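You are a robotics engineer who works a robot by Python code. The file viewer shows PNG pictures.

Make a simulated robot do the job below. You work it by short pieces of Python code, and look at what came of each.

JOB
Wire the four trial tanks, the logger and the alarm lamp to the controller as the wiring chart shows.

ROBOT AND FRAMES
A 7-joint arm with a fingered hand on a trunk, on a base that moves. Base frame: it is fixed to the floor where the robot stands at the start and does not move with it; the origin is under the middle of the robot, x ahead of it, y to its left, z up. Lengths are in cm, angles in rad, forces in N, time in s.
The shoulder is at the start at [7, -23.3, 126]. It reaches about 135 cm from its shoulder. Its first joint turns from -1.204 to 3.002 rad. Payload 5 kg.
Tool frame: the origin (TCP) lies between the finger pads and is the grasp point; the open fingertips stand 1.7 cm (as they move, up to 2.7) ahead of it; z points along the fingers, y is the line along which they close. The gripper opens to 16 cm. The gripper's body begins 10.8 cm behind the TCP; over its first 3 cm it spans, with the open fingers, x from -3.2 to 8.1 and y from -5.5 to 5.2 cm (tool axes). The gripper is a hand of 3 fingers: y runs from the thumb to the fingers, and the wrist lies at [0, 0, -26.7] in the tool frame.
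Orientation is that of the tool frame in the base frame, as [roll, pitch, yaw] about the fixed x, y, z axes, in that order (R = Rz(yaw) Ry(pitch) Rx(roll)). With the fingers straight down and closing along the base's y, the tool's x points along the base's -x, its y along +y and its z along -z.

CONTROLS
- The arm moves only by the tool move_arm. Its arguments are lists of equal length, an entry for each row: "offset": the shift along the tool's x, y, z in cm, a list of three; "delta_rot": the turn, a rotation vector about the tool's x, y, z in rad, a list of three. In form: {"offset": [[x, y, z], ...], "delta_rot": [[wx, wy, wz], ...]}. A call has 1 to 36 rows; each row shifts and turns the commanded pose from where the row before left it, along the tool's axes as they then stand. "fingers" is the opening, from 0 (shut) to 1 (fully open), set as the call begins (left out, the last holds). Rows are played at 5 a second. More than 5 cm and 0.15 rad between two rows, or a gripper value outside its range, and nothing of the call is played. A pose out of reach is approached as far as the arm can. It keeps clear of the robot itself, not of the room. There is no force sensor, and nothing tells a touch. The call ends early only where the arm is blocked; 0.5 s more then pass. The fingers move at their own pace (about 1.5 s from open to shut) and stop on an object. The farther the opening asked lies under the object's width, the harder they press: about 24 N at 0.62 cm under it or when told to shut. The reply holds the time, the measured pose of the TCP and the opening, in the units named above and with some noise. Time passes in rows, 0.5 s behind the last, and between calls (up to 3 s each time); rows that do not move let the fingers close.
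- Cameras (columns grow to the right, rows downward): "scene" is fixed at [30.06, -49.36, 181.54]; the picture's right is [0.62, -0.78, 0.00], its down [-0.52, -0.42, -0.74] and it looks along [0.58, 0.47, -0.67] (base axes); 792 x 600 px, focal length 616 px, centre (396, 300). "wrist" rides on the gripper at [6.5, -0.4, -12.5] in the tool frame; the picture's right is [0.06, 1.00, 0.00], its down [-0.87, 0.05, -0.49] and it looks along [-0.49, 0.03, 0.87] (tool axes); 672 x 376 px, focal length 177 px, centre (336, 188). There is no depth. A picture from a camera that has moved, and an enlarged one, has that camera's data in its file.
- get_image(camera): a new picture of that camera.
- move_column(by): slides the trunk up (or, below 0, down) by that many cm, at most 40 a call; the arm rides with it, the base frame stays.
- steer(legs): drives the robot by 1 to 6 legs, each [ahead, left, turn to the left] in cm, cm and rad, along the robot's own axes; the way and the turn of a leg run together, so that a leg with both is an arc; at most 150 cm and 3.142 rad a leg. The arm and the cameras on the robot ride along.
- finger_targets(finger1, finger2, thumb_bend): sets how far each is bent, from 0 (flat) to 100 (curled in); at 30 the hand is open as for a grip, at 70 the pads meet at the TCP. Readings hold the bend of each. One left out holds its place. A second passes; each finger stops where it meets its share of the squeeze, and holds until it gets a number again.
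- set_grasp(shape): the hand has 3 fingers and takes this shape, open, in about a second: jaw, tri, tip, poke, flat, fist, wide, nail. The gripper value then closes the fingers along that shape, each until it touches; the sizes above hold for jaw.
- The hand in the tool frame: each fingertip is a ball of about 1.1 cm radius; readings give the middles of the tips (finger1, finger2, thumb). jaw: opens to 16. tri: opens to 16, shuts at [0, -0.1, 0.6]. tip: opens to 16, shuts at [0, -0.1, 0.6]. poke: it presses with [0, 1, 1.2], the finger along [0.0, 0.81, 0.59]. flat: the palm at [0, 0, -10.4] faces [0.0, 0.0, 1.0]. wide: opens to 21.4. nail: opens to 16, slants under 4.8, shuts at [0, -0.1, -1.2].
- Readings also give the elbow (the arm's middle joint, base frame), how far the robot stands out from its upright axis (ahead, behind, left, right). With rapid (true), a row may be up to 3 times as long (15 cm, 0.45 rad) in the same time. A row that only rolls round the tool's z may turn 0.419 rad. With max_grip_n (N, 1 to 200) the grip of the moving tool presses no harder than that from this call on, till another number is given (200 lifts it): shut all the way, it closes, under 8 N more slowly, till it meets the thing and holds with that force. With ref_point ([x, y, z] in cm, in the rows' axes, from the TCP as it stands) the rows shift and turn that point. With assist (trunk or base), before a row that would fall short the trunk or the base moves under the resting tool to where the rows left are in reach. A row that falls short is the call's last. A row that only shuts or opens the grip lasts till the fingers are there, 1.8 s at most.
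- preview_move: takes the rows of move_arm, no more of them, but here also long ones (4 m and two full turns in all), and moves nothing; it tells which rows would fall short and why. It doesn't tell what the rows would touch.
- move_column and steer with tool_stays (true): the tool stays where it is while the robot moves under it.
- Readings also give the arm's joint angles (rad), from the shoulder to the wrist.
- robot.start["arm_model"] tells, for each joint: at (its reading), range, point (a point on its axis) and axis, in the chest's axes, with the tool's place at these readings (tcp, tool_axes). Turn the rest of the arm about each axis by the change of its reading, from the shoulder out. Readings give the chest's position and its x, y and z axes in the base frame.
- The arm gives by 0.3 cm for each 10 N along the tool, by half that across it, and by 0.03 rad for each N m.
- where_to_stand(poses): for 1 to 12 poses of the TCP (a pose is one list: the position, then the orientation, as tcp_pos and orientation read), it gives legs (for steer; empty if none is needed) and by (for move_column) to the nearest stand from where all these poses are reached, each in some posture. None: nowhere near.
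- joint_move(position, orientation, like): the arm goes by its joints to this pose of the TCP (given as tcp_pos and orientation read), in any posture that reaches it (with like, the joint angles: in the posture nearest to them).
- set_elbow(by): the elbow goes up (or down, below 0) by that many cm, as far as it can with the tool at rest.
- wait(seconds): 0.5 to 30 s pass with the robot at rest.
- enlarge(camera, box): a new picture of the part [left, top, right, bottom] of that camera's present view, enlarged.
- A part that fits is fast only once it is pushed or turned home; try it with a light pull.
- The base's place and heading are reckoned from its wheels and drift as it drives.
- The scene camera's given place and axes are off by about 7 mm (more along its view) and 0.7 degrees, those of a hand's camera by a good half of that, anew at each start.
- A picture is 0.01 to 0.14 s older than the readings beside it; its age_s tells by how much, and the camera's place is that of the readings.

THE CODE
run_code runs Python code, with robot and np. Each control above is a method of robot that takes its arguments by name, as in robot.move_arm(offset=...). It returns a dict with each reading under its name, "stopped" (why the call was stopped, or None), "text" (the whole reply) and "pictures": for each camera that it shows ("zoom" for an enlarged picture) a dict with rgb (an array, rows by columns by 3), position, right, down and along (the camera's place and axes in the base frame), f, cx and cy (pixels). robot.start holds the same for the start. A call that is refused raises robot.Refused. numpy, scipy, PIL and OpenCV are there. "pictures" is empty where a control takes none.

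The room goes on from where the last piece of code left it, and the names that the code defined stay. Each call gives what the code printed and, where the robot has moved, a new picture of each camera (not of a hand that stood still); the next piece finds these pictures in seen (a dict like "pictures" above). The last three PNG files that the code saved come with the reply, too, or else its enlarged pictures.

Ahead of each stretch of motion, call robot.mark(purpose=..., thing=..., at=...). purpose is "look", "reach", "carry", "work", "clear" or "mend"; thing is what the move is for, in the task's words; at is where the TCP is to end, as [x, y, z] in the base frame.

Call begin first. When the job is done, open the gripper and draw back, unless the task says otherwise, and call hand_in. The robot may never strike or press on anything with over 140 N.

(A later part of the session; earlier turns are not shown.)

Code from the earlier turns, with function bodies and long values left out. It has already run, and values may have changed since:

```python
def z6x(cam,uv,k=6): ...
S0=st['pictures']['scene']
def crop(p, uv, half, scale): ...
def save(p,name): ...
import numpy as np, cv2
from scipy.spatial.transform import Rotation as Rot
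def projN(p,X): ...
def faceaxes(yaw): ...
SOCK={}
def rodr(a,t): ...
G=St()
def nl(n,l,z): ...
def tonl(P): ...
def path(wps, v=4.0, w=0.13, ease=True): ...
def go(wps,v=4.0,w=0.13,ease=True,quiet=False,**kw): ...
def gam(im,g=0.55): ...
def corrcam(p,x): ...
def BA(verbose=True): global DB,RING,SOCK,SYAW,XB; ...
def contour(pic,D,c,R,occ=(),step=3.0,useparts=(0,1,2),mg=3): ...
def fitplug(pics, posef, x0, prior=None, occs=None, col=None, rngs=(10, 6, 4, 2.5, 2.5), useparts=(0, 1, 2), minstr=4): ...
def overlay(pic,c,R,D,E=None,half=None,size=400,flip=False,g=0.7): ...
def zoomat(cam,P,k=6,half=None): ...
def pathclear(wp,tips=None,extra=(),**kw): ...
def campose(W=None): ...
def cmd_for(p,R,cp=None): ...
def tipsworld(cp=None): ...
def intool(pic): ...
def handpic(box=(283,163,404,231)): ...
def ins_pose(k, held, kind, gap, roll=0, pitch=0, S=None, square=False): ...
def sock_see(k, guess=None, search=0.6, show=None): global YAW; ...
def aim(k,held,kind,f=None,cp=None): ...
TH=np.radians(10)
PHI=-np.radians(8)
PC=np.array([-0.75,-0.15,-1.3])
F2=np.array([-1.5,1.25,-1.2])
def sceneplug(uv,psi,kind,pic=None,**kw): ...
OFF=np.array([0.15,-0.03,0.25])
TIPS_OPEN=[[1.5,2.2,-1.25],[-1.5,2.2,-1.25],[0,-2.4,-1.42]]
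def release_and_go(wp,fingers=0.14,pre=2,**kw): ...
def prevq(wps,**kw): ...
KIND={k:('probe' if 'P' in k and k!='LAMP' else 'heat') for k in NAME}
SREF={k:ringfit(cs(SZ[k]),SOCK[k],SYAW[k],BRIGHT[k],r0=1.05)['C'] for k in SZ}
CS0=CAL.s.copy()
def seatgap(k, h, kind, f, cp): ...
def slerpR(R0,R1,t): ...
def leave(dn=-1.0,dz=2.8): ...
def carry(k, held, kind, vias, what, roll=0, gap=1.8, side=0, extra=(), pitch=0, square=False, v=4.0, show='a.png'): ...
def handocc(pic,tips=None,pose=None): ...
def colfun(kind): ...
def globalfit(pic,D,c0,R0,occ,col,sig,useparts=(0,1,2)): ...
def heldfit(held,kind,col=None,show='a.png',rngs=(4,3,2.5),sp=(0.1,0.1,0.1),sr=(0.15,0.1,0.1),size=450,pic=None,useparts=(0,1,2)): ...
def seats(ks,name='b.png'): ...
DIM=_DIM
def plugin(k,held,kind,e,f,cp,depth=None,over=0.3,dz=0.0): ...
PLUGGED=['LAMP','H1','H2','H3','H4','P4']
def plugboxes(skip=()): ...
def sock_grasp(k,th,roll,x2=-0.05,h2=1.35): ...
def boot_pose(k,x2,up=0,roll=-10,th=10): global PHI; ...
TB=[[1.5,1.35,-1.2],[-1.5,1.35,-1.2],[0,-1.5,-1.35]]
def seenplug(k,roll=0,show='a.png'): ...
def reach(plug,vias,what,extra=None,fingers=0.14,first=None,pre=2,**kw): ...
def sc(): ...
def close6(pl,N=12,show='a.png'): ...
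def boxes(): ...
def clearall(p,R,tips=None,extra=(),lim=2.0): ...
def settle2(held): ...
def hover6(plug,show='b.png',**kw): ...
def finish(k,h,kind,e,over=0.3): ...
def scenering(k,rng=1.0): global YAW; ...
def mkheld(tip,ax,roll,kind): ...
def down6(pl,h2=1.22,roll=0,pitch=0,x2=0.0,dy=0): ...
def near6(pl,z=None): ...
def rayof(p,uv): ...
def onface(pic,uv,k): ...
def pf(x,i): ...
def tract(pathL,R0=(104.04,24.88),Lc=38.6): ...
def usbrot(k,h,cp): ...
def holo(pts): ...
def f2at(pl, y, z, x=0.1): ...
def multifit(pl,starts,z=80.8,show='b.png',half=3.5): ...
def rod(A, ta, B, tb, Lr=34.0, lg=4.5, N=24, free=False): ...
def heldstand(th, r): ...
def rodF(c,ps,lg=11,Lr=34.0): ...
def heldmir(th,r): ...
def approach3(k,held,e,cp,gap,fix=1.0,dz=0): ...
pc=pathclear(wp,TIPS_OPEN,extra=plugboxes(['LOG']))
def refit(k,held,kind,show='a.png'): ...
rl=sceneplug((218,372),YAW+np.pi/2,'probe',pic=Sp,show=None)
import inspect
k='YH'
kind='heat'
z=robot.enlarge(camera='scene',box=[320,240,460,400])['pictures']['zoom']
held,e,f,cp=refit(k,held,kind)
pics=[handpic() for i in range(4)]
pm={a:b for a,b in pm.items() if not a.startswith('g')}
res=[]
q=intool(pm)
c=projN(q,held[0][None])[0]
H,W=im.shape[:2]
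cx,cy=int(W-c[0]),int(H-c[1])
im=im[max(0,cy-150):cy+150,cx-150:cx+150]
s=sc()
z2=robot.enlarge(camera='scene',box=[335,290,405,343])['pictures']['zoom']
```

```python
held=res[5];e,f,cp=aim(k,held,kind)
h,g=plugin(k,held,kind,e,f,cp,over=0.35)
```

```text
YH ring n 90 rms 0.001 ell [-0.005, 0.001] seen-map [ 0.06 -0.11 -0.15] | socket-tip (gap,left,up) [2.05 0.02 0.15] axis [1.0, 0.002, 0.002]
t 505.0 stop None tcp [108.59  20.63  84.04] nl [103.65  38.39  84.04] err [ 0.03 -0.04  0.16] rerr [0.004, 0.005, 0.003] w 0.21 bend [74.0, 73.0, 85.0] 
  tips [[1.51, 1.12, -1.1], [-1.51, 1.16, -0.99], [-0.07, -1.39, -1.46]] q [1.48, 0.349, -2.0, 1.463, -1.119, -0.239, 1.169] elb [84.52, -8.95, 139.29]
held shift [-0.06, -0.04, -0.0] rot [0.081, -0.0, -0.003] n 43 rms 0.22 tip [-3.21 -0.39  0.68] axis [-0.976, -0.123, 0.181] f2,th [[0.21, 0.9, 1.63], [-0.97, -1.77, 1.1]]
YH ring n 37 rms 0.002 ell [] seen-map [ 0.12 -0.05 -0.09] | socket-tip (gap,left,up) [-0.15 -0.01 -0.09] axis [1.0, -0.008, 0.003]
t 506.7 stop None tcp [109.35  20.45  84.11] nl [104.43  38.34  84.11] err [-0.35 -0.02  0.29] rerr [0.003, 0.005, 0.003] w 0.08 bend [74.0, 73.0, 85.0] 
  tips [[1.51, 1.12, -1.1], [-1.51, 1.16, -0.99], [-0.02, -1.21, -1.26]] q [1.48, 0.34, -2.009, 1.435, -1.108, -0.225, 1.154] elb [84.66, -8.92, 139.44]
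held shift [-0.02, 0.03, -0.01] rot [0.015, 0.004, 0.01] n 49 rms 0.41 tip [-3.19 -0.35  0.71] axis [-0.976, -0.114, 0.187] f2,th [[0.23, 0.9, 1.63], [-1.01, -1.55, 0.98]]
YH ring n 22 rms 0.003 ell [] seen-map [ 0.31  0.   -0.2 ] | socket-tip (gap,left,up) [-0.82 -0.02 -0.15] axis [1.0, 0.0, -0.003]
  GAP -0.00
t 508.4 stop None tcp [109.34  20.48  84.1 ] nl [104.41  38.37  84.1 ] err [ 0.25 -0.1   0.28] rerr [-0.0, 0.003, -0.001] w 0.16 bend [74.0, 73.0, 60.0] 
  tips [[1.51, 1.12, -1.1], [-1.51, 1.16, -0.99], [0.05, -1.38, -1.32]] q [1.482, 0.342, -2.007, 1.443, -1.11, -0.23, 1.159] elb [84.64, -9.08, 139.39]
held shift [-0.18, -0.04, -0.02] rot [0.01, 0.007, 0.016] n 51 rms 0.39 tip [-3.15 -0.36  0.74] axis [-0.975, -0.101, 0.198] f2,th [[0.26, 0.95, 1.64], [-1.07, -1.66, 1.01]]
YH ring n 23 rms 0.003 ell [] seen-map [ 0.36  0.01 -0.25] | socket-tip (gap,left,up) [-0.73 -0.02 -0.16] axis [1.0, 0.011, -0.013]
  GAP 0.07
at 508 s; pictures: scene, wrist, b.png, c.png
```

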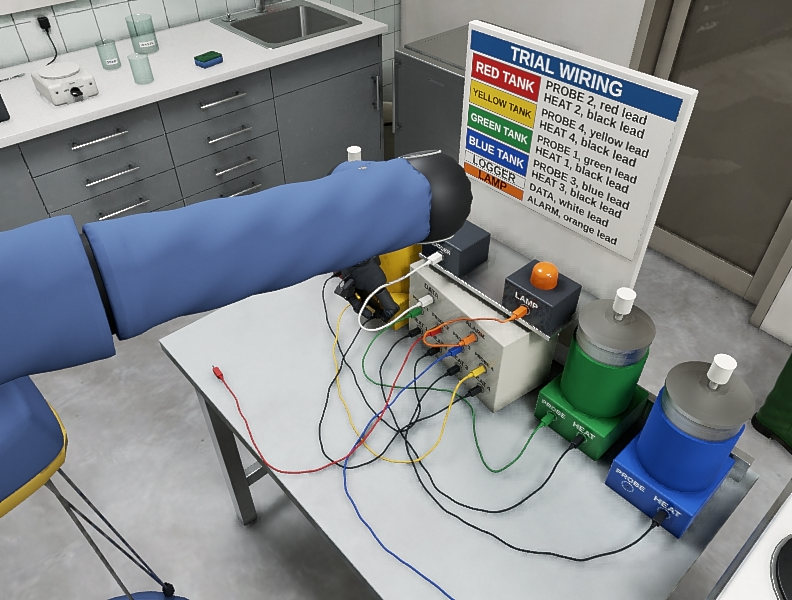

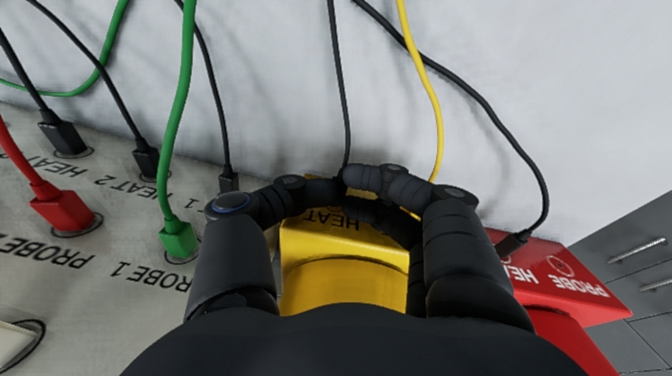

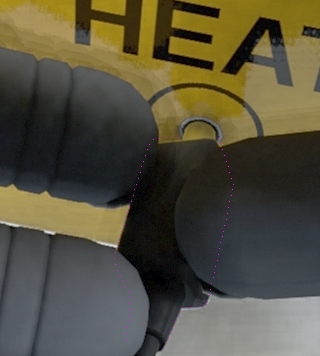

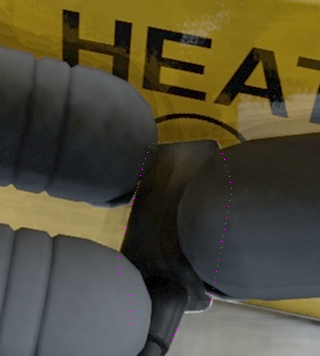

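```python
PLUGGED.append(k);G.last=k
s=sc();uv=projN(s,rl['c'][None])[0];print(uv,tonl(rl['c']),rl['psi'])
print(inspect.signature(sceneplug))
rl2=sceneplug(uv,rl['psi'],'probe');print(tonl(rl2['c']),rl2['psi'])
assert np.linalg.norm(rl2['c'][:2]-rl['c'][:2])<2
reach(rl2,[(98,41.5,88.8,0.05),(82,46,90,0.6)],'red probe lead',fingers=0.12)
p6=hover6(rl2,show='b.png');print(tonl(p6['c']),p6['psi'])
seats(['YP','YH','RH'],'c.png')
```

```text
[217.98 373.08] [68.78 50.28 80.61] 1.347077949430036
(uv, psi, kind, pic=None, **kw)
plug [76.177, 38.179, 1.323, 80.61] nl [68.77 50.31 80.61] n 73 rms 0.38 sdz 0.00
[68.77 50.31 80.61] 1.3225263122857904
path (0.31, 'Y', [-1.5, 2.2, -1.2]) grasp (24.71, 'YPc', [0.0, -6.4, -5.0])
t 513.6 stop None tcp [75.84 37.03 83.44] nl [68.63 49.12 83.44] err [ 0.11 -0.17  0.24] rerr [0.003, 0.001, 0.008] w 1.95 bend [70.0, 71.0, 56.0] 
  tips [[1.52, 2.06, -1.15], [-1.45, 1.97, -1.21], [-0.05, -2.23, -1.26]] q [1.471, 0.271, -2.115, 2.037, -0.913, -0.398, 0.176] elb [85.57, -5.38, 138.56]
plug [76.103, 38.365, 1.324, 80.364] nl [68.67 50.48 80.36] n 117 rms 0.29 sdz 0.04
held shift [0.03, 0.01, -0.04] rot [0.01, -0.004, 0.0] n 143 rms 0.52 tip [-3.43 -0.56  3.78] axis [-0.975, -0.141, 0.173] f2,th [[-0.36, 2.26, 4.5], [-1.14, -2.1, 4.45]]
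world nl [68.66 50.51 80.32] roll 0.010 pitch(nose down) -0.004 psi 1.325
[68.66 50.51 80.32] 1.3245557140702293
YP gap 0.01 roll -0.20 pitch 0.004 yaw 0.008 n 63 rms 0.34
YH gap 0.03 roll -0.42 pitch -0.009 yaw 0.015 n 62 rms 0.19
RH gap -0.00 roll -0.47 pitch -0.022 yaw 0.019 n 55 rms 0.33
at 514 s; pictures: scene, wrist, a.png, b.png, c.png
```

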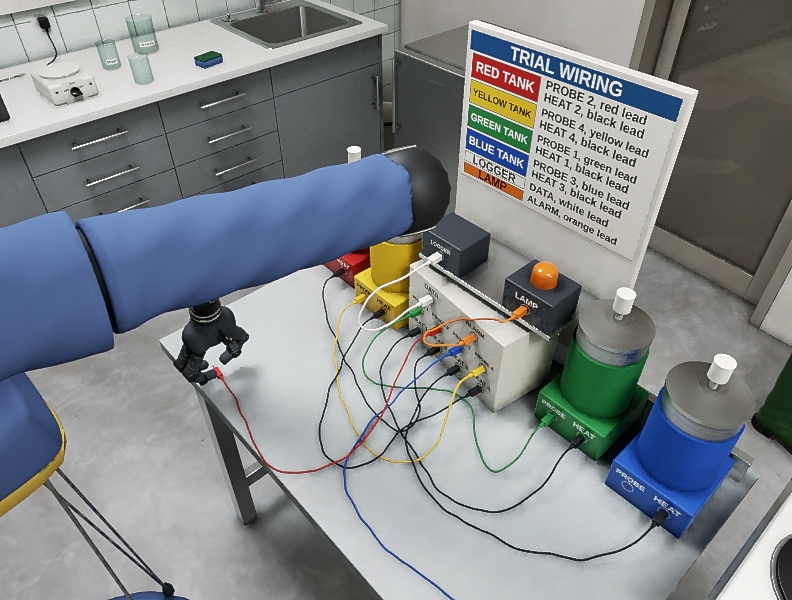

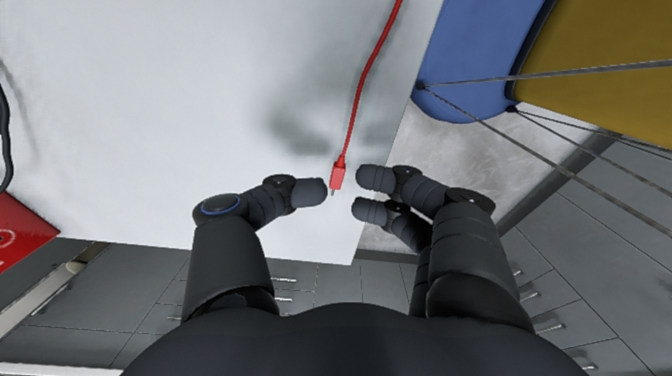

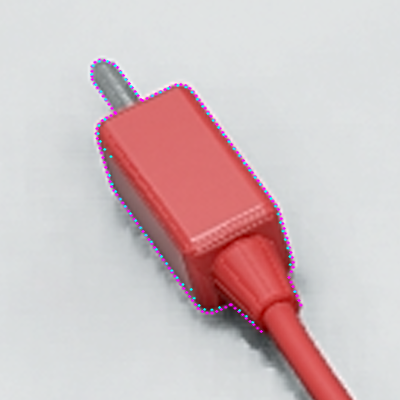

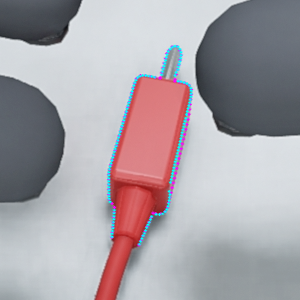

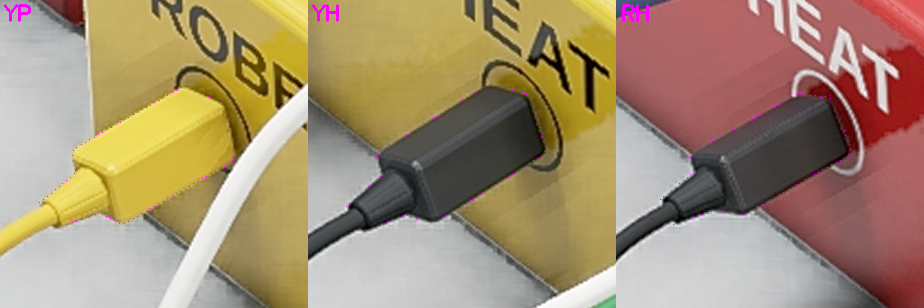

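```python
p7=down6(p6,h2=1.29,x2=0.0)
print(G.S)
```

```text
z 80.38 rms 0.29 n 156 stance [[-3.0, 1.83, 0.68], [-0.08, 2.24, 1.32], [-0.89, -2.11, 1.14]]
z 80.40 rms 0.29 n 156 stance [[-2.98, 1.84, 0.63], [-0.07, 2.25, 1.29], [-0.88, -2.1, 1.12]]
z 80.42 rms 0.28 n 153 stance [[-2.97, 1.84, 0.61], [-0.06, 2.26, 1.27], [-0.87, -2.09, 1.11]]
held shift [0.0, 0.0, -0.0] rot [-0.001, -0.001, -0.0] n 152 rms 0.28 tip [-3.71 -0.64  0.51] axis [-0.975, -0.134, 0.176] f2,th [[-0.06, 2.26, 1.28], [-0.88, -2.09, 1.11]]
world nl [68.76 50.36 80.41] roll -0.014 pitch(nose down) -0.001 psi 1.323
stance [[-2.97, 1.84, 0.62], [-0.06, 2.26, 1.28], [-0.88, -2.09, 1.11]]
[[-2.97  1.84  0.62]
 [-0.06  2.26  1.28]
 [-0.88 -2.09  1.11]]
at 515 s; pictures: scene, wrist, b.png
```

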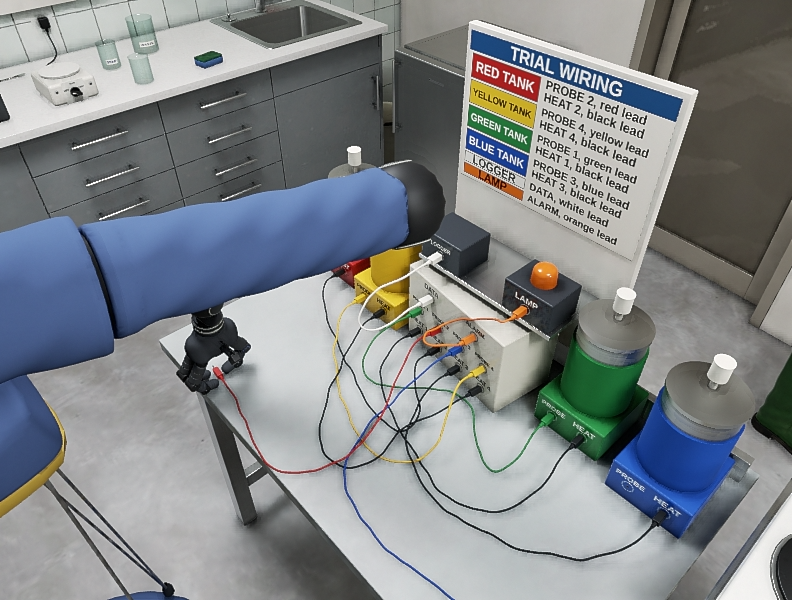

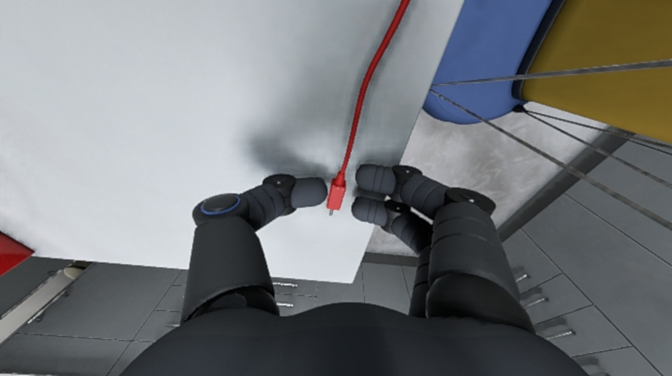

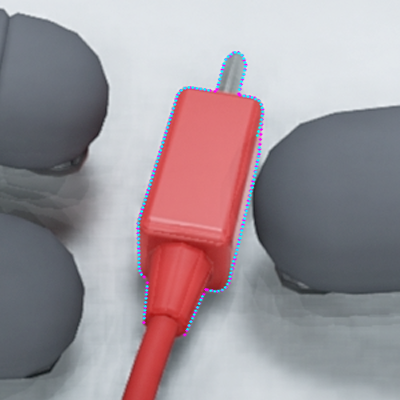

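```python
held=settle2(close6(p7))
k='RP';kind='probe'
for roll in (0,-3,-5,-8):
    print(roll, clearall(*ins_pose(k,held,kind,-DIM[kind]['pl'],roll=np.radians(roll)),extra=plugboxes(),lim=3))
```

```text
t 516.3 bend [74.0, 73.0, 59.0] tips [[1.4, 1.1, -1.17], [-1.48, 1.2, -1.21], [0.0, -1.67, -1.37]] w 0.43
held shift [0.04, 0.18, 0.05] rot [-0.038, 0.001, 0.04] n 92 rms 0.34 tip [-3.79 -0.35  0.48] axis [-0.979, -0.094, 0.178] f2,th [[0.08, 1.26, 1.29], [-1.13, -1.73, 1.09]]
0 {'R': (0.1, [-1.5, 1.2, -1.2]), 'Rcyl': (2.97, [-1.2, -2.5, -12.6]), 'RH': (1.35, [0.0, -4.5, -2.9]), 'RHc': (1.92, [0.0, -3.8, -1.9])}
-3 {'R': (0.1, [-1.5, 1.2, -1.2]), 'Rcyl': (2.97, [-1.2, -2.5, -12.6]), 'RH': (1.54, [0.0, -3.8, -1.9]), 'RHc': (2.09, [0.0, -3.8, -1.9])}
-5 {'R': (0.1, [-1.5, 1.2, -1.2]), 'Rcyl': (2.97, [-1.2, -2.5, -12.6]), 'RH': (1.66, [0.0, -3.8, -1.9]), 'RHc': (2.21, [0.0, -3.8, -1.9])}
-8 {'R': (0.1, [-1.5, 1.2, -1.2]), 'Rcyl': (2.96, [-1.2, -2.5, -12.6]), 'RH': (1.85, [0.0, -3.8, -1.9]), 'RHc': (2.4, [0.0, -3.8, -1.9])}
at 516 s; pictures: scene, wrist, a.png
```

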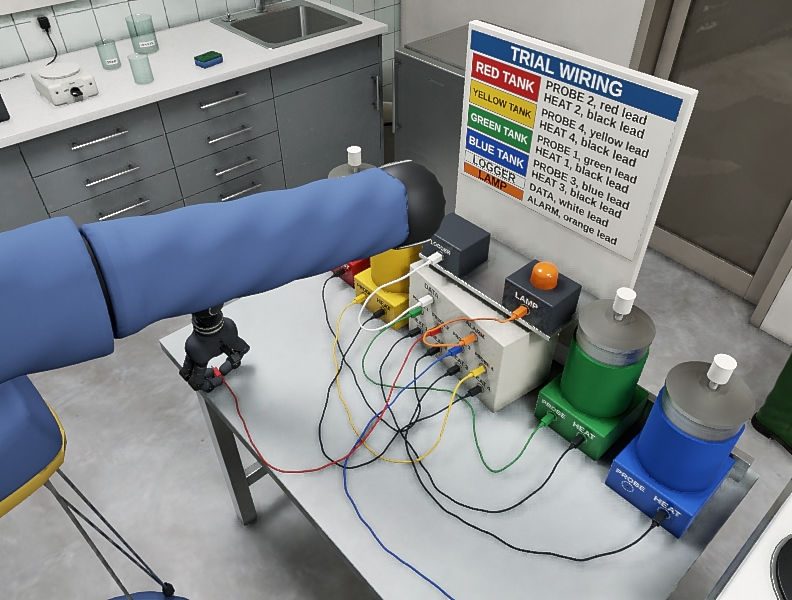

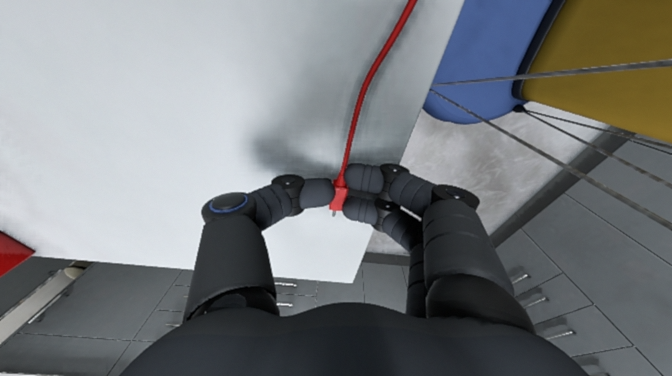

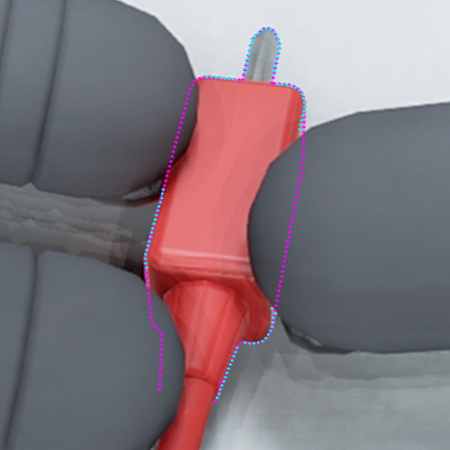

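```python
held,e,f,cp=carry(k,held,kind,[(75,52,88,0.25),(92,60.5,88.5,0.8)],'red probe lead',roll=-3,extra=plugboxes())
held,e,f,cp=refit(k,held,kind)
```

```text
home (0.1, 'R', [-1.5, 1.2, -1.2])
path (2.01, 'RHc', [0.0, -3.8, -1.9])
t 523.9 stop None tcp [112.35  45.7   83.82] nl [103.19  63.74  83.82] err [-0.05 -0.01  0.23] rerr [-0.001, 0.001, 0.001] w 0.34 bend [74.0, 73.0, 86.0] 
  tips [[1.5, 1.11, -1.2], [-1.61, 1.24, -1.06], [0.06, -1.24, -1.53]] q [1.405, -0.072, -1.927, 1.025, -1.187, -0.178, 1.222] elb [86.0, 14.07, 135.54]
held shift [0.08, 0.03, -0.12] rot [-0.3, -0.03, -0.052] n 76 rms 0.37 tip [-3.83 -0.41  0.62] axis [-0.981, -0.118, 0.157] f2,th [[0.16, 0.7, 1.75], [-1.26, -1.82, 0.83]]
RP ring n 90 rms 0.001 ell [0.0, 0.001] seen-map [-0.07 -0.16  0.04] | socket-tip (gap,left,up) [ 1.97  0.07 -0.07] axis [0.998, -0.038, 0.043]
[(77, 0.38), (76, 0.38), (75, 0.38), (61, 0.46)]
held shift [0.0, 0.0, -0.01] rot [-0.001, -0.002, -0.001] n 77 rms 0.38 tip [-3.83 -0.41  0.62] axis [-0.981, -0.118, 0.154] f2,th [[0.16, 0.69, 1.75], [-1.26, -1.82, 0.84]]
RP ring n 90 rms 0.001 ell [0.0, 0.001] seen-map [-0.07 -0.16  0.04] | socket-tip (gap,left,up) [ 1.97  0.07 -0.07] axis [0.998, -0.038, 0.045]
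at 524 s; pictures: scene, wrist, a.png
```

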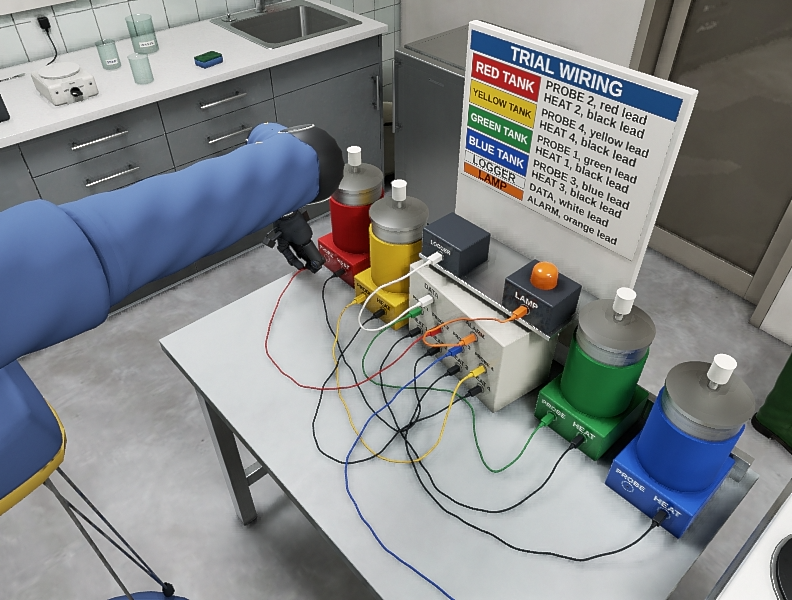

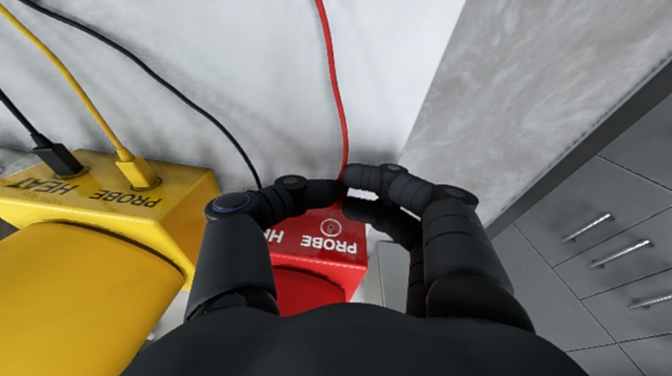

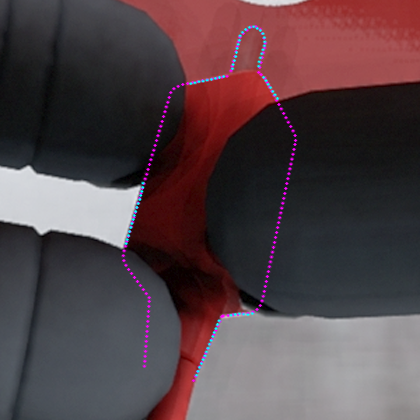

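```python
h,g=plugin(k,held,kind,e,f,cp,over=0.35)
```

```text
t 525.7 stop None tcp [114.85  45.25  83.94] nl [105.73  63.71  83.94] err [-0.02  0.03  0.28] rerr [0.004, 0.002, 0.002] w 0.35 bend [74.0, 73.0, 86.0] 
  tips [[1.5, 1.11, -1.2], [-1.61, 1.24, -1.06], [-0.03, -1.33, -1.46]] q [1.401, -0.098, -1.93, 0.909, -1.18, -0.106, 1.11] elb [85.65, 15.71, 135.37]
held shift [-0.09, -0.04, -0.02] rot [-0.097, 0.011, -0.015] n 45 rms 0.34 tip [-3.73 -0.5   0.61] axis [-0.978, -0.136, 0.157] f2,th [[0.22, 0.56, 1.83], [-1.04, -1.91, 0.58]]
RP ring n 52 rms 0.005 ell [] seen-map [ 0.09 -0.04 -0.05] | socket-tip (gap,left,up) [-0.41  0.04  0.03] axis [1.0, -0.027, 0.01]
t 527.5 stop None tcp [115.9   45.08  83.92] nl [106.79  63.72  83.92] err [-0.29  0.06  0.24] rerr [0.002, 0.001, 0.002] w 0.0 bend [74.0, 73.0, 86.0] 
  tips [[1.51, 1.04, -0.97], [-1.42, 1.2, -1.03], [0.03, -1.25, -1.35]] q [1.398, -0.11, -1.934, 0.864, -1.176, -0.091, 1.082] elb [85.63, 16.3, 135.29]
held shift [-0.04, 0.0, -0.0] rot [0.013, 0.001, -0.002] n 36 rms 0.28 tip [-3.69 -0.49  0.6 ] axis [-0.978, -0.138, 0.157] f2,th [[0.08, 0.55, 1.74], [-1.05, -1.79, 0.54]]
RP ring n 26 rms 0.003 ell [] seen-map [ 0.06 -0.05 -0.04] | socket-tip (gap,left,up) [-1.38  0.01  0.08] axis [0.999, -0.03, 0.011]
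  GAP 0.10
t 528.9 stop None tcp [115.75  45.27  84.03] nl [106.61  63.88  84.03] err [0.17 0.14 0.35] rerr [0.001, -0.002, 0.002] w 0.01 bend [74.0, 73.0, 60.0] 
  tips [[1.4, 1.01, -1.08], [-1.42, 1.2, -1.03], [-0.01, -1.42, -1.3]] q [1.4, -0.105, -1.929, 0.881, -1.178, -0.099, 1.091] elb [85.67, 16.17, 135.48]
held shift [-0.16, -0.13, -0.01] rot [0.031, -0.001, 0.023] n 39 rms 0.43 tip [-3.68 -0.55  0.57] axis [-0.979, -0.118, 0.167] f2,th [[0.1, 0.74, 1.73], [-1.01, -1.74, 0.49]]
RP ring n 29 rms 0.004 ell [] seen-map [-0.03 -0.09  0.03] | socket-tip (gap,left,up) [-1.3   0.02  0.01] axis [1.0, -0.009, 0.002]
  GAP 0.10
at 529 s; pictures: scene, wrist, b.png, c.png
```

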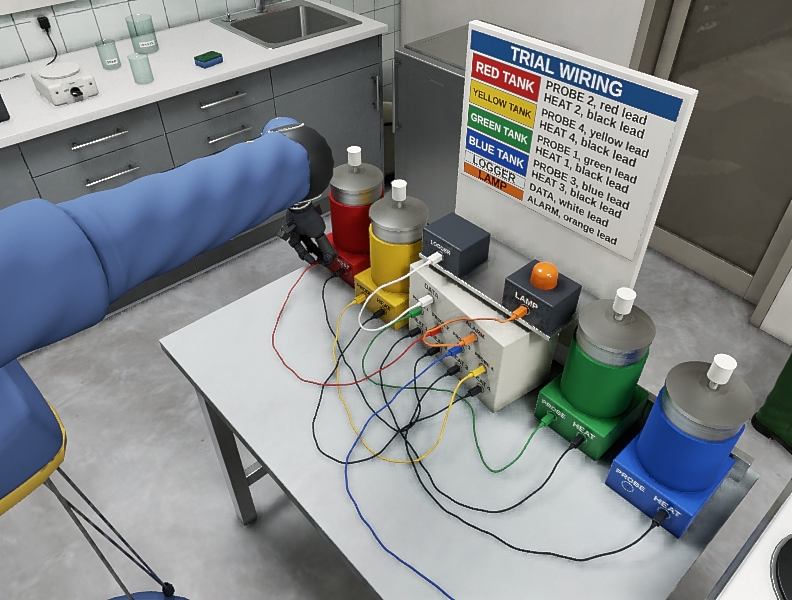

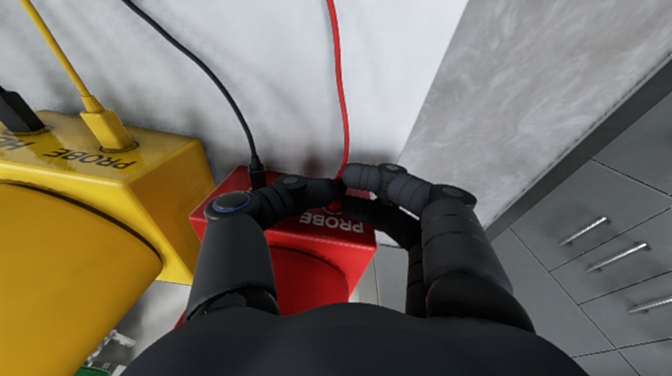

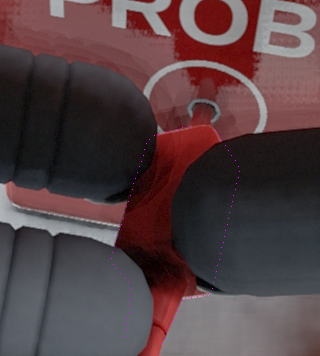

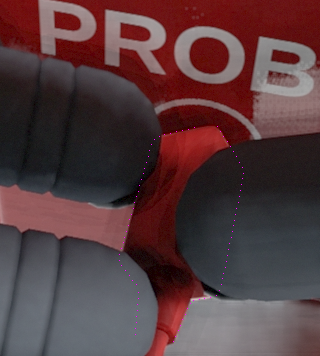

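```python
pic=corrcam(z6x('scene',projN(corrcam(S0,CS0),SREF[k])),CS0)
D=DIM[kind];n,l,u=faceaxes(SYAW[k]);B=np.c_[n,l,u]
c=SREF[k]-n*D['L']/2;R=B@Rot.from_rotvec([-0.5,0,0]).as_matrix()
q=crop(pic,projN(pic,c),70,5);im=gam(q['rgb'],0.7).copy()
for uu,vv in contour(q,D,c,R,step=7,mg=0,useparts=(0,1,2))[:,4:6]: cv2.circle(im,(int(uu),int(vv)),1,(0,255,255),-1)
save(im,'a.png')
seats(['LOG','DATA','P2','P1'],'b.png')
```

```text
LOG gap 0.10 roll 0.03 pitch -0.021 yaw 0.012 n 64 rms 0.39
DATA gap 0.02 roll -0.00 pitch -0.013 yaw 0.012 n 67 rms 0.29
P2 gap 0.02 roll -0.42 pitch 0.001 yaw 0.014 n 61 rms 0.20
P1 gap -0.01 roll 0.01 pitch 0.006 yaw 0.016 n 68 rms 0.37
at 529 s; pictures: a.png, b.png
```

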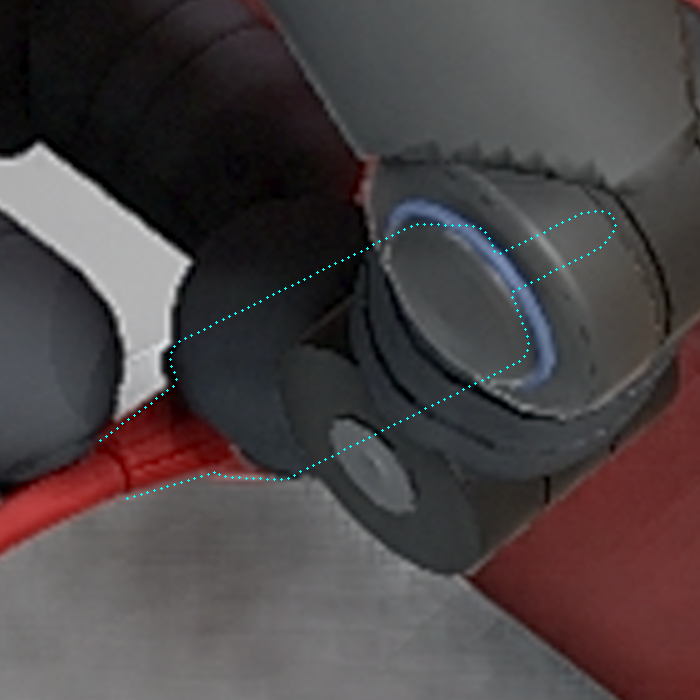

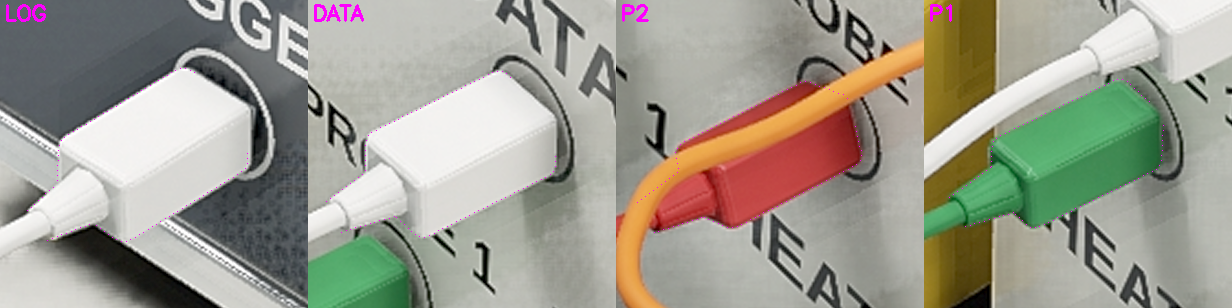

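```python
import linecache
names=[x for x in linecache.cache if x.startswith('code')]
print(DIM['usb'],TH,PHI,F2,PC,OFF)
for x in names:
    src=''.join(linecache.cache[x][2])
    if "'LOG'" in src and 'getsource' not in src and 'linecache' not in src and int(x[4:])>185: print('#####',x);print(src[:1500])
for ro in(0,-4,-8): print(ro,clearall(*boot_pose('LOG',-2.0,roll=ro),TB,extra=plugboxes(['LOG']),lim=3))
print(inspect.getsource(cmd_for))
```

```text
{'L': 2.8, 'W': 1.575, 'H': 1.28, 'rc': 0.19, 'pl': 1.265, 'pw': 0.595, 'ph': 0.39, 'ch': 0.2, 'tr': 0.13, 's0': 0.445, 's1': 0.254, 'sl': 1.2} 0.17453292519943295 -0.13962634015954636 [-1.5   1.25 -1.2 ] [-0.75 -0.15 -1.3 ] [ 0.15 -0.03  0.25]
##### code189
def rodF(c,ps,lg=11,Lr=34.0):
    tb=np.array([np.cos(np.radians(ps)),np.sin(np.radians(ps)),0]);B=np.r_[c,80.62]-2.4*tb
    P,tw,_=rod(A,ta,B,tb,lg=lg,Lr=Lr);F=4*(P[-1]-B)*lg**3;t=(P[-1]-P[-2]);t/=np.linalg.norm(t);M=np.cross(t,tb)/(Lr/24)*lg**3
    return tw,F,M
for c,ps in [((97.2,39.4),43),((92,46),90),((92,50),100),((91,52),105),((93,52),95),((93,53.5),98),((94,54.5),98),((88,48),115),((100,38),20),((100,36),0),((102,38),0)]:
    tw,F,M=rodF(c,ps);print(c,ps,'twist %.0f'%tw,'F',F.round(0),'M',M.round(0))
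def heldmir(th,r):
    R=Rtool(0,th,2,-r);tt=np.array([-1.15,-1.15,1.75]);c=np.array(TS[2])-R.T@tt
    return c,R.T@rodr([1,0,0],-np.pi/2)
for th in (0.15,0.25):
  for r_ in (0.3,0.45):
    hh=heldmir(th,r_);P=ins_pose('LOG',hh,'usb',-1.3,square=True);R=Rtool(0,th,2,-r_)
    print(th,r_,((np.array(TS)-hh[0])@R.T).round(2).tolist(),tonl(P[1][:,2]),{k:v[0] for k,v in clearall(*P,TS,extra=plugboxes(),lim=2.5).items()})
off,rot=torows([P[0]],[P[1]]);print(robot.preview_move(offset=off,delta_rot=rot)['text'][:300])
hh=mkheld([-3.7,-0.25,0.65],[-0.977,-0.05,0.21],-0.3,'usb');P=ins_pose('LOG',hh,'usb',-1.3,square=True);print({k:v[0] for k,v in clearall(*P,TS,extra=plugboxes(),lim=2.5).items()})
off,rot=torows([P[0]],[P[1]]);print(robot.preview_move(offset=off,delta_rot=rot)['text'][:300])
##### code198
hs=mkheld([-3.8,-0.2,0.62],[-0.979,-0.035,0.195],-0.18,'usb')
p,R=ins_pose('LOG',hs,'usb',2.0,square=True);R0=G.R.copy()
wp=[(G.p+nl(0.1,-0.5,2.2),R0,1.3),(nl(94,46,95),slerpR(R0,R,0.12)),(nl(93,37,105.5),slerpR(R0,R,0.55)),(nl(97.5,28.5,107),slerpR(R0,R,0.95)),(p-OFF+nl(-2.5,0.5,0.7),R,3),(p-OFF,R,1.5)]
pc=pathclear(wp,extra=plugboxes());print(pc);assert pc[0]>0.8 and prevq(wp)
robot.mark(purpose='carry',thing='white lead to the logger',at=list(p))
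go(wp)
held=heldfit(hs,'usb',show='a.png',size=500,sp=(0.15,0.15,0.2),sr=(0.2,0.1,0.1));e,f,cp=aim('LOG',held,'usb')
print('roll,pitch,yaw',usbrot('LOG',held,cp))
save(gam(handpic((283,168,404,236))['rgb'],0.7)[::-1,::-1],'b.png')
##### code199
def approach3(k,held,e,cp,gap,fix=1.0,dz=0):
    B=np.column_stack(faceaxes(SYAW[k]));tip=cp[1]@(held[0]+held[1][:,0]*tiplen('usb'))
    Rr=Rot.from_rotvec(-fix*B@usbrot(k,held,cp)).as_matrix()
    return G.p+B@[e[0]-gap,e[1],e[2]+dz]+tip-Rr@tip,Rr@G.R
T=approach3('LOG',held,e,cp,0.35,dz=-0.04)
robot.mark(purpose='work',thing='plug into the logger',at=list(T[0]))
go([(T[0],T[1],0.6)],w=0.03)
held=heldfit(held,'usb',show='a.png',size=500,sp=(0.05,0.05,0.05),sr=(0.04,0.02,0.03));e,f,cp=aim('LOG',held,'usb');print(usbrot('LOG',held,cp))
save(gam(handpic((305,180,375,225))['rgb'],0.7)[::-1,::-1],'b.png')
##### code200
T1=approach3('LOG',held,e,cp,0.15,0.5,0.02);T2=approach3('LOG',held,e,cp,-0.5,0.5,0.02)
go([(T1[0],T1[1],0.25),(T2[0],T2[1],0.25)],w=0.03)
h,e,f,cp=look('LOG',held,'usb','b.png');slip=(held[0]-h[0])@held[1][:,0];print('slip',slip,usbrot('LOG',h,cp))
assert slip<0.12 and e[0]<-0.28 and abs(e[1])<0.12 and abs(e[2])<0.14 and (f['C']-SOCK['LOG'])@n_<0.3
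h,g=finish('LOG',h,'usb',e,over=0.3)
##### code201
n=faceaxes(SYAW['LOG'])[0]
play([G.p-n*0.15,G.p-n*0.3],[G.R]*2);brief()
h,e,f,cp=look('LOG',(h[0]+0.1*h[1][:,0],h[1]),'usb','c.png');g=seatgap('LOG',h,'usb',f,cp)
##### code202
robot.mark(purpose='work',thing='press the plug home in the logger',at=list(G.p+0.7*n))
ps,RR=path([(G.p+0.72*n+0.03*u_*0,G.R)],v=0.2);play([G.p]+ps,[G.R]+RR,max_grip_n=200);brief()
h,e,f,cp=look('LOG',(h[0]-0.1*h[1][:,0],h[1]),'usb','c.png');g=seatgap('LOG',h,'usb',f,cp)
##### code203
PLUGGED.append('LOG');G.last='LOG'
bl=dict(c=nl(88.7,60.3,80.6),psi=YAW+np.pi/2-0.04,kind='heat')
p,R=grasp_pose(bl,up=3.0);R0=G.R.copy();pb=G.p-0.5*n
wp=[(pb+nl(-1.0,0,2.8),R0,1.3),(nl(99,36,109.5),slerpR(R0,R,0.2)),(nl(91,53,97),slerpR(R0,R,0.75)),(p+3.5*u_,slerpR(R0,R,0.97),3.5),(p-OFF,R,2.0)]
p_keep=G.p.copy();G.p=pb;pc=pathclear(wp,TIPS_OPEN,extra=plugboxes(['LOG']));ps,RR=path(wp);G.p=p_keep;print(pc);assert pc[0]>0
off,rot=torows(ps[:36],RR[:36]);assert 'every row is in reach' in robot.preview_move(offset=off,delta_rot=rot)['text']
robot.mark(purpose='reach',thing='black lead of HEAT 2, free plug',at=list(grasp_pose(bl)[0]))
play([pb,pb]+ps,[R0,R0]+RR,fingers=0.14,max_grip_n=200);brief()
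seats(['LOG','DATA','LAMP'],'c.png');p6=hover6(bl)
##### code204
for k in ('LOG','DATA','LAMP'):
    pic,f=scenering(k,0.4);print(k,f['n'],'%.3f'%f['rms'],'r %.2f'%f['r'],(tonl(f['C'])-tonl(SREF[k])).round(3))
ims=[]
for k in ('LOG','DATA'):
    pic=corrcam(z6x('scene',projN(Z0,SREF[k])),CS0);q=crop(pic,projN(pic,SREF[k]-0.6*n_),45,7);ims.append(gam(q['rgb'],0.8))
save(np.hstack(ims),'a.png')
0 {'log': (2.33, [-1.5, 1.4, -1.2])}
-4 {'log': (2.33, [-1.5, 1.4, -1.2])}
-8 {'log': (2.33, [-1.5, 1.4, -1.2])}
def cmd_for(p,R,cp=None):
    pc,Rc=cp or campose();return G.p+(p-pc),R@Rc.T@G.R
at 529 s; pictures: none, as the robot has not moved
```

```python
PLUGGED.append('RP');G.last='RP'
def tip_pose(k,f2,c=None,th=5,phi=0.14,roll=0,ft=(-1.45,1.97,-1.21)):
    global PHI
    p0=PHI;PHI=phi
    try: p,R=sock_grasp(k,th,roll)
    finally: PHI=p0
    B=np.column_stack(faceaxes(SYAW[k]));c=SOCK[k]-1.5*B[:,0] if c is None else c
    return c+B@np.array(f2)-R@np.array(ft),R
k='LOG';kind='usb';B=np.column_stack(faceaxes(SYAW[k]));c0=SOCK[k]-1.5*B[:,0]
p,R=tip_pose(k,(-2.3,1.17,0.92))
print(((np.array(TIPS_OPEN)@R.T+p-c0)@B).round(2),clearall(p,R,TIPS_OPEN,extra=plugboxes(['LOG']),lim=4))
p,R=tip_pose(k,(-3.0,1.5,3.2));R0=G.R.copy()
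wp=[leave(),(nl(99,58,93),slerpR(R0,R,0.15)),(nl(98.5,42,108.5),slerpR(R0,R,0.6)),(p-OFF+nl(-1.5,2.0,2.0),R,3),(p-OFF,R,1.5)]
ps,RR=path(wp)
print([min(clearall(p_,R_,TIPS_OPEN,extra=plugboxes(['RP']),lim=19).items(),key=lambda kv:kv[1][0]) for p_,R_ in zip(ps,RR)][::2])
pc=pathclear(wp,TIPS_OPEN,extra=plugboxes(['RP']));print(pc);assert pc[0]>0 and prevq(wp)
robot.mark(purpose='mend',thing='press the white plug in the logger fully home',at=list(tip_pose(k,(-2.3,1.17,0.92))[0]))
release_and_go(wp,fingers=0.12)
d,cp=seenplug('LOG',0.0)
seats(['RP','RH'],'c.png')
```

```text
[[-5.18  1.81  0.71]
 [-2.22  1.39  0.97]
 [-4.36 -2.95  0.95]] {'shelf': (3.9, [-1.5, 2.2, -1.2]), 'log': (1.93, [-1.5, 6.6, -4.7])}
Traceback (most recent call last):
  File "code233", line 16, in <module>
    print([min(clearall(p_,R_,TIPS_OPEN,extra=plugboxes(['RP']),lim=19).items(),key=lambda kv:kv[1][0]) for p_,R_ in zip(ps,RR)][::2])
           ~~~^^^^^^^^^^^^^^^^^^^^^^^^^^^^^^^^^^^^^^^^^^^^^^^^^^^^^^^^^^^^^^^^^^^^^^^^^^^^^^^^^^^^^^^^^
ValueError: min() iterable argument is empty
at 529 s; pictures: none, as the robot has not moved
```

```python
print([(lambda kv:(kv[0],kv[1][0]))(min(clearall(p_,R_,TIPS_OPEN,extra=plugboxes(['RP']),lim=8.9).items(),key=lambda kv:kv[1][0],default=('-',(9,)))) for p_,R_ in zip(ps,RR)])
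pc=pathclear(wp,TIPS_OPEN,extra=plugboxes(['RP']));print(pc);assert pc[0]>0 and prevq(wp)
robot.mark(purpose='mend',thing='press the white plug in the logger fully home',at=list(tip_pose(k,(-2.3,1.17,0.92))[0]))
release_and_go(wp,fingers=0.12)
d,cp=seenplug('LOG',0.0)
seats(['RP','RH'],'c.png')
```

```text
[('R', 0.37), ('R', 0.86), ('R', 1.81), ('R', 4.25), ('R', 7.78), ('-', 9), ('Ycyl', 8.57), ('Ycyl', 8.6), ('Ycyl', 8.46), ('Ycyl', 7.56), ('Ycyl', 7.76), ('Ycyl', 7.73), ('Ycyl', 7.14), ('Ycyl', 6.25), ('Ycyl', 5.38), ('LOGc', 4.54), ('LOGc', 4.06), ('LOGc', 3.22), ('LOGc', 2.23), ('LOG', 1.83)]
(0.37, 'R', [-1.5, 2.2, -1.2])
t 534.3 stop None tcp [107.79   7.41 107.04] nl [105.06  25.22 107.04] err [ 0.28 -0.14  0.19] rerr [0.009, -0.0, 0.004] w 1.87 bend [71.0, 71.0, 56.0] 
  tips [[1.52, 1.99, -1.2], [-1.53, 1.98, -1.3], [0.01, -2.2, -1.27]] q [1.847, 0.609, -2.063, 1.686, -1.18, 0.101, 1.365] elb [77.83, -22.73, 157.24]
seen plug [-0.14 -0.09  0.2 ] [-0.01  0.01 -0.  ] 106 0.2895922917679544 tips [[-5.85, 1.87, 2.65], [-2.85, 1.43, 3.0], [-4.94, -2.49, 2.76]]
RP gap 0.14 roll -0.52 pitch -0.008 yaw 0.012 n 58 rms 0.33
RH gap -0.00 roll -0.48 pitch -0.021 yaw 0.018 n 53 rms 0.34
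at 534 s; pictures: scene, wrist, a.png, c.png
```

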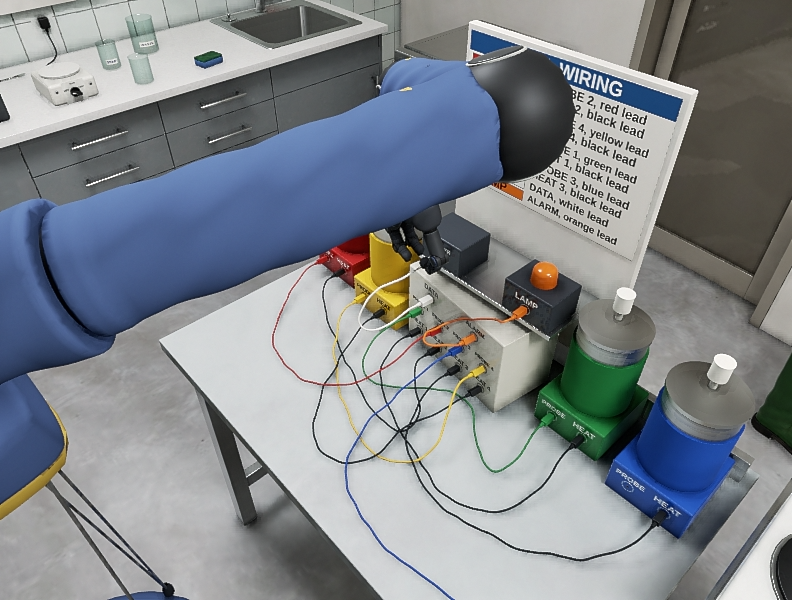

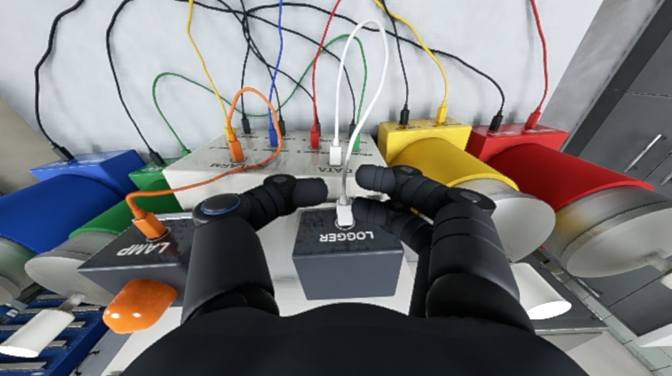

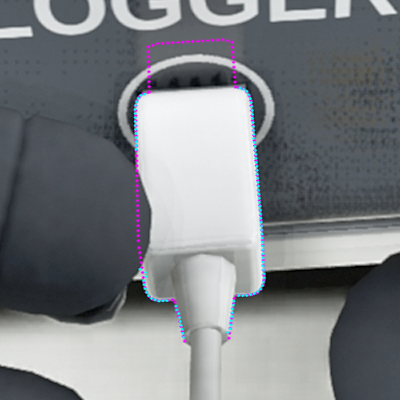

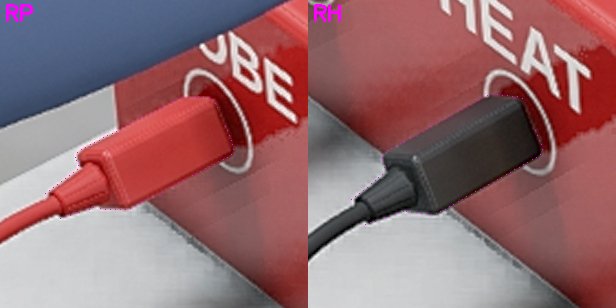

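```python
n,l,u=faceaxes(SYAW[k]);c=SOCK[k]-1.45*n+d
ft=np.array(G.r['fingertips'][1])
p,R=tip_pose(k,(-2.8,1.25,0.92),c=c,ft=ft);T=cmd_for(p,R,cp)
go([(T[0]+0.9*u-0.1*n+0.1*l,T[1],0.9),(T[0],T[1],0.6)])
d2,cp=seenplug('LOG',0.0)
```

```text
t 535.8 stop None tcp [107.65   7.3  105.11] nl [104.94  25.09 105.11] err [ 0.12 -0.06  0.33] rerr [0.008, -0.0, 0.004] w 1.87 bend [71.0, 71.0, 56.0] 
  tips [[1.52, 1.99, -1.2], [-1.53, 1.98, -1.3], [0.01, -2.2, -1.27]] q [1.82, 0.606, -2.068, 1.679, -1.166, 0.073, 1.361] elb [78.49, -22.7, 155.6]
seen plug [-0.21 -0.08  0.24] [-0.   -0.   -0.01] 105 0.23206960022459763 tips [[-5.73, 1.77, 0.63], [-2.73, 1.33, 1.0], [-4.83, -2.59, 0.78]]
at 536 s; pictures: scene, wrist, a.png
```

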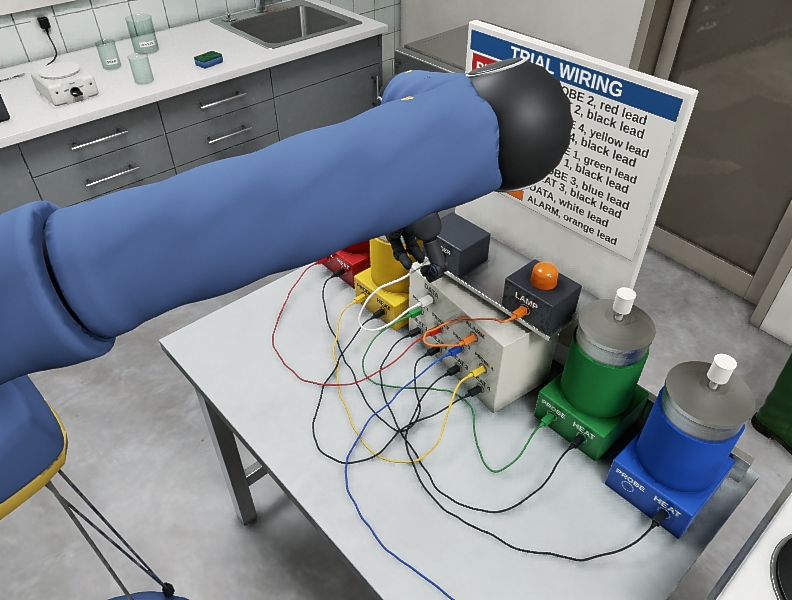

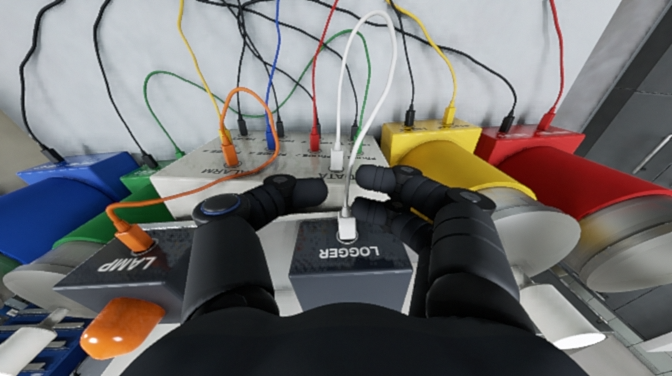

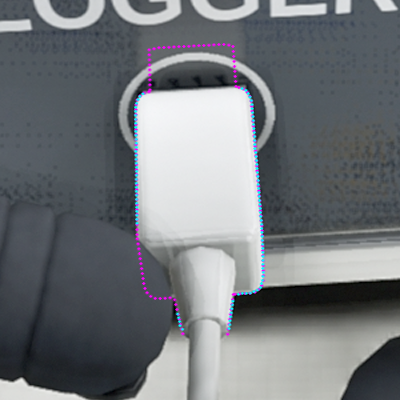

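```python
def wristgap(k,roll=0,show='a.png',d0=np.zeros(3)):
    cp=campose();n,l,u=faceaxes(SYAW[k]);kind=KIND[k];D=DIM[kind];c0=SOCK[k]-1.45*n+d0;R0=np.c_[n,l,u]@rodr([1,0,0],roll)
    pic=zoomat('wrist',c0,half=3.2);occ=handocc(pic,pose=cp);col=colfun(kind);sig=np.array([0.2,0.2,0.1,0.1,0.02,0.02])
    mu=globalfit(pic,D,c0,R0,occ,col,sig,(0,2));pf=lambda x,i:(c0+R0@x[:3],R0@Rot.from_rotvec(x[3:]).as_matrix(),D)
    x,info=fitplug([pic],pf,mu,occs=[occ],col=col,prior=lambda x:0.5*x/sig,rngs=(3,2.5),useparts=(0,2));c,R,_=pf(x,0)
    f=sock_see(k);h=(cp[1].T@(c-cp[0]),cp[1].T@R)
    print('plug',((c-SOCK[k])@np.c_[n,l,u]).round(2),x[3:].round(3),info['n'],round(info['rms'],2),'ring',f['n'],((f['C']-SOCK[k])@np.c_[n,l,u]).round(2),'tips',((tipsworld(cp)-c)@np.c_[n,l,u]).round(2).tolist())
    g=seatgap(k,h,kind,f,cp)
    if show: save(overlay(pic,c,R,D,E=info['E'][0],size=400,flip=True,half=150),show)
    return c,g,cp
c,g,cp=wristgap(k,d0=d2)
f2=(tipsworld(cp)[1]-c)@B
dv=B@(np.array([-1.85,1.2,0.92])-f2)
robot.mark(purpose='work',thing='press the white plug in the logger fully home',at=list(G.p+dv))
go([(G.p+0.3*n+dv-(dv@n)*n,G.R,0.25),(G.p+dv,G.R)],v=0.25)
c,g,cp=wristgap(k,show='b.png',d0=d2)
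```

```text
plug [-1.67 -0.08  0.25] [-0.01  0.   -0.01] 102 0.23 ring 56 [ 0.   -0.11  0.07] tips [[-5.71, 1.77, 0.62], [-2.72, 1.33, 0.99], [-4.81, -2.59, 0.77]]
  GAP 0.07
t 537.2 stop None tcp [108.51   7.01 104.84] nl [105.84  24.95 104.84] err [ 0.14 -0.07  0.13] rerr [0.01, -0.003, 0.006] w 1.87 bend [71.0, 71.0, 56.0] 
  tips [[1.52, 1.99, -1.2], [-1.53, 1.98, -1.3], [0.01, -2.2, -1.27]] q [1.815, 0.602, -2.066, 1.656, -1.166, 0.079, 1.344] elb [78.25, -22.38, 155.9]
plug [-1.71 -0.1   0.19] [-0.    0.01 -0.  ] 97 0.27 ring 56 [-0.06 -0.13  0.02] tips [[-4.98, 1.63, 0.53], [-1.98, 1.21, 0.9], [-4.07, -2.72, 0.67]]
  GAP 0.08
at 537 s; pictures: scene, wrist, a.png, b.png
```

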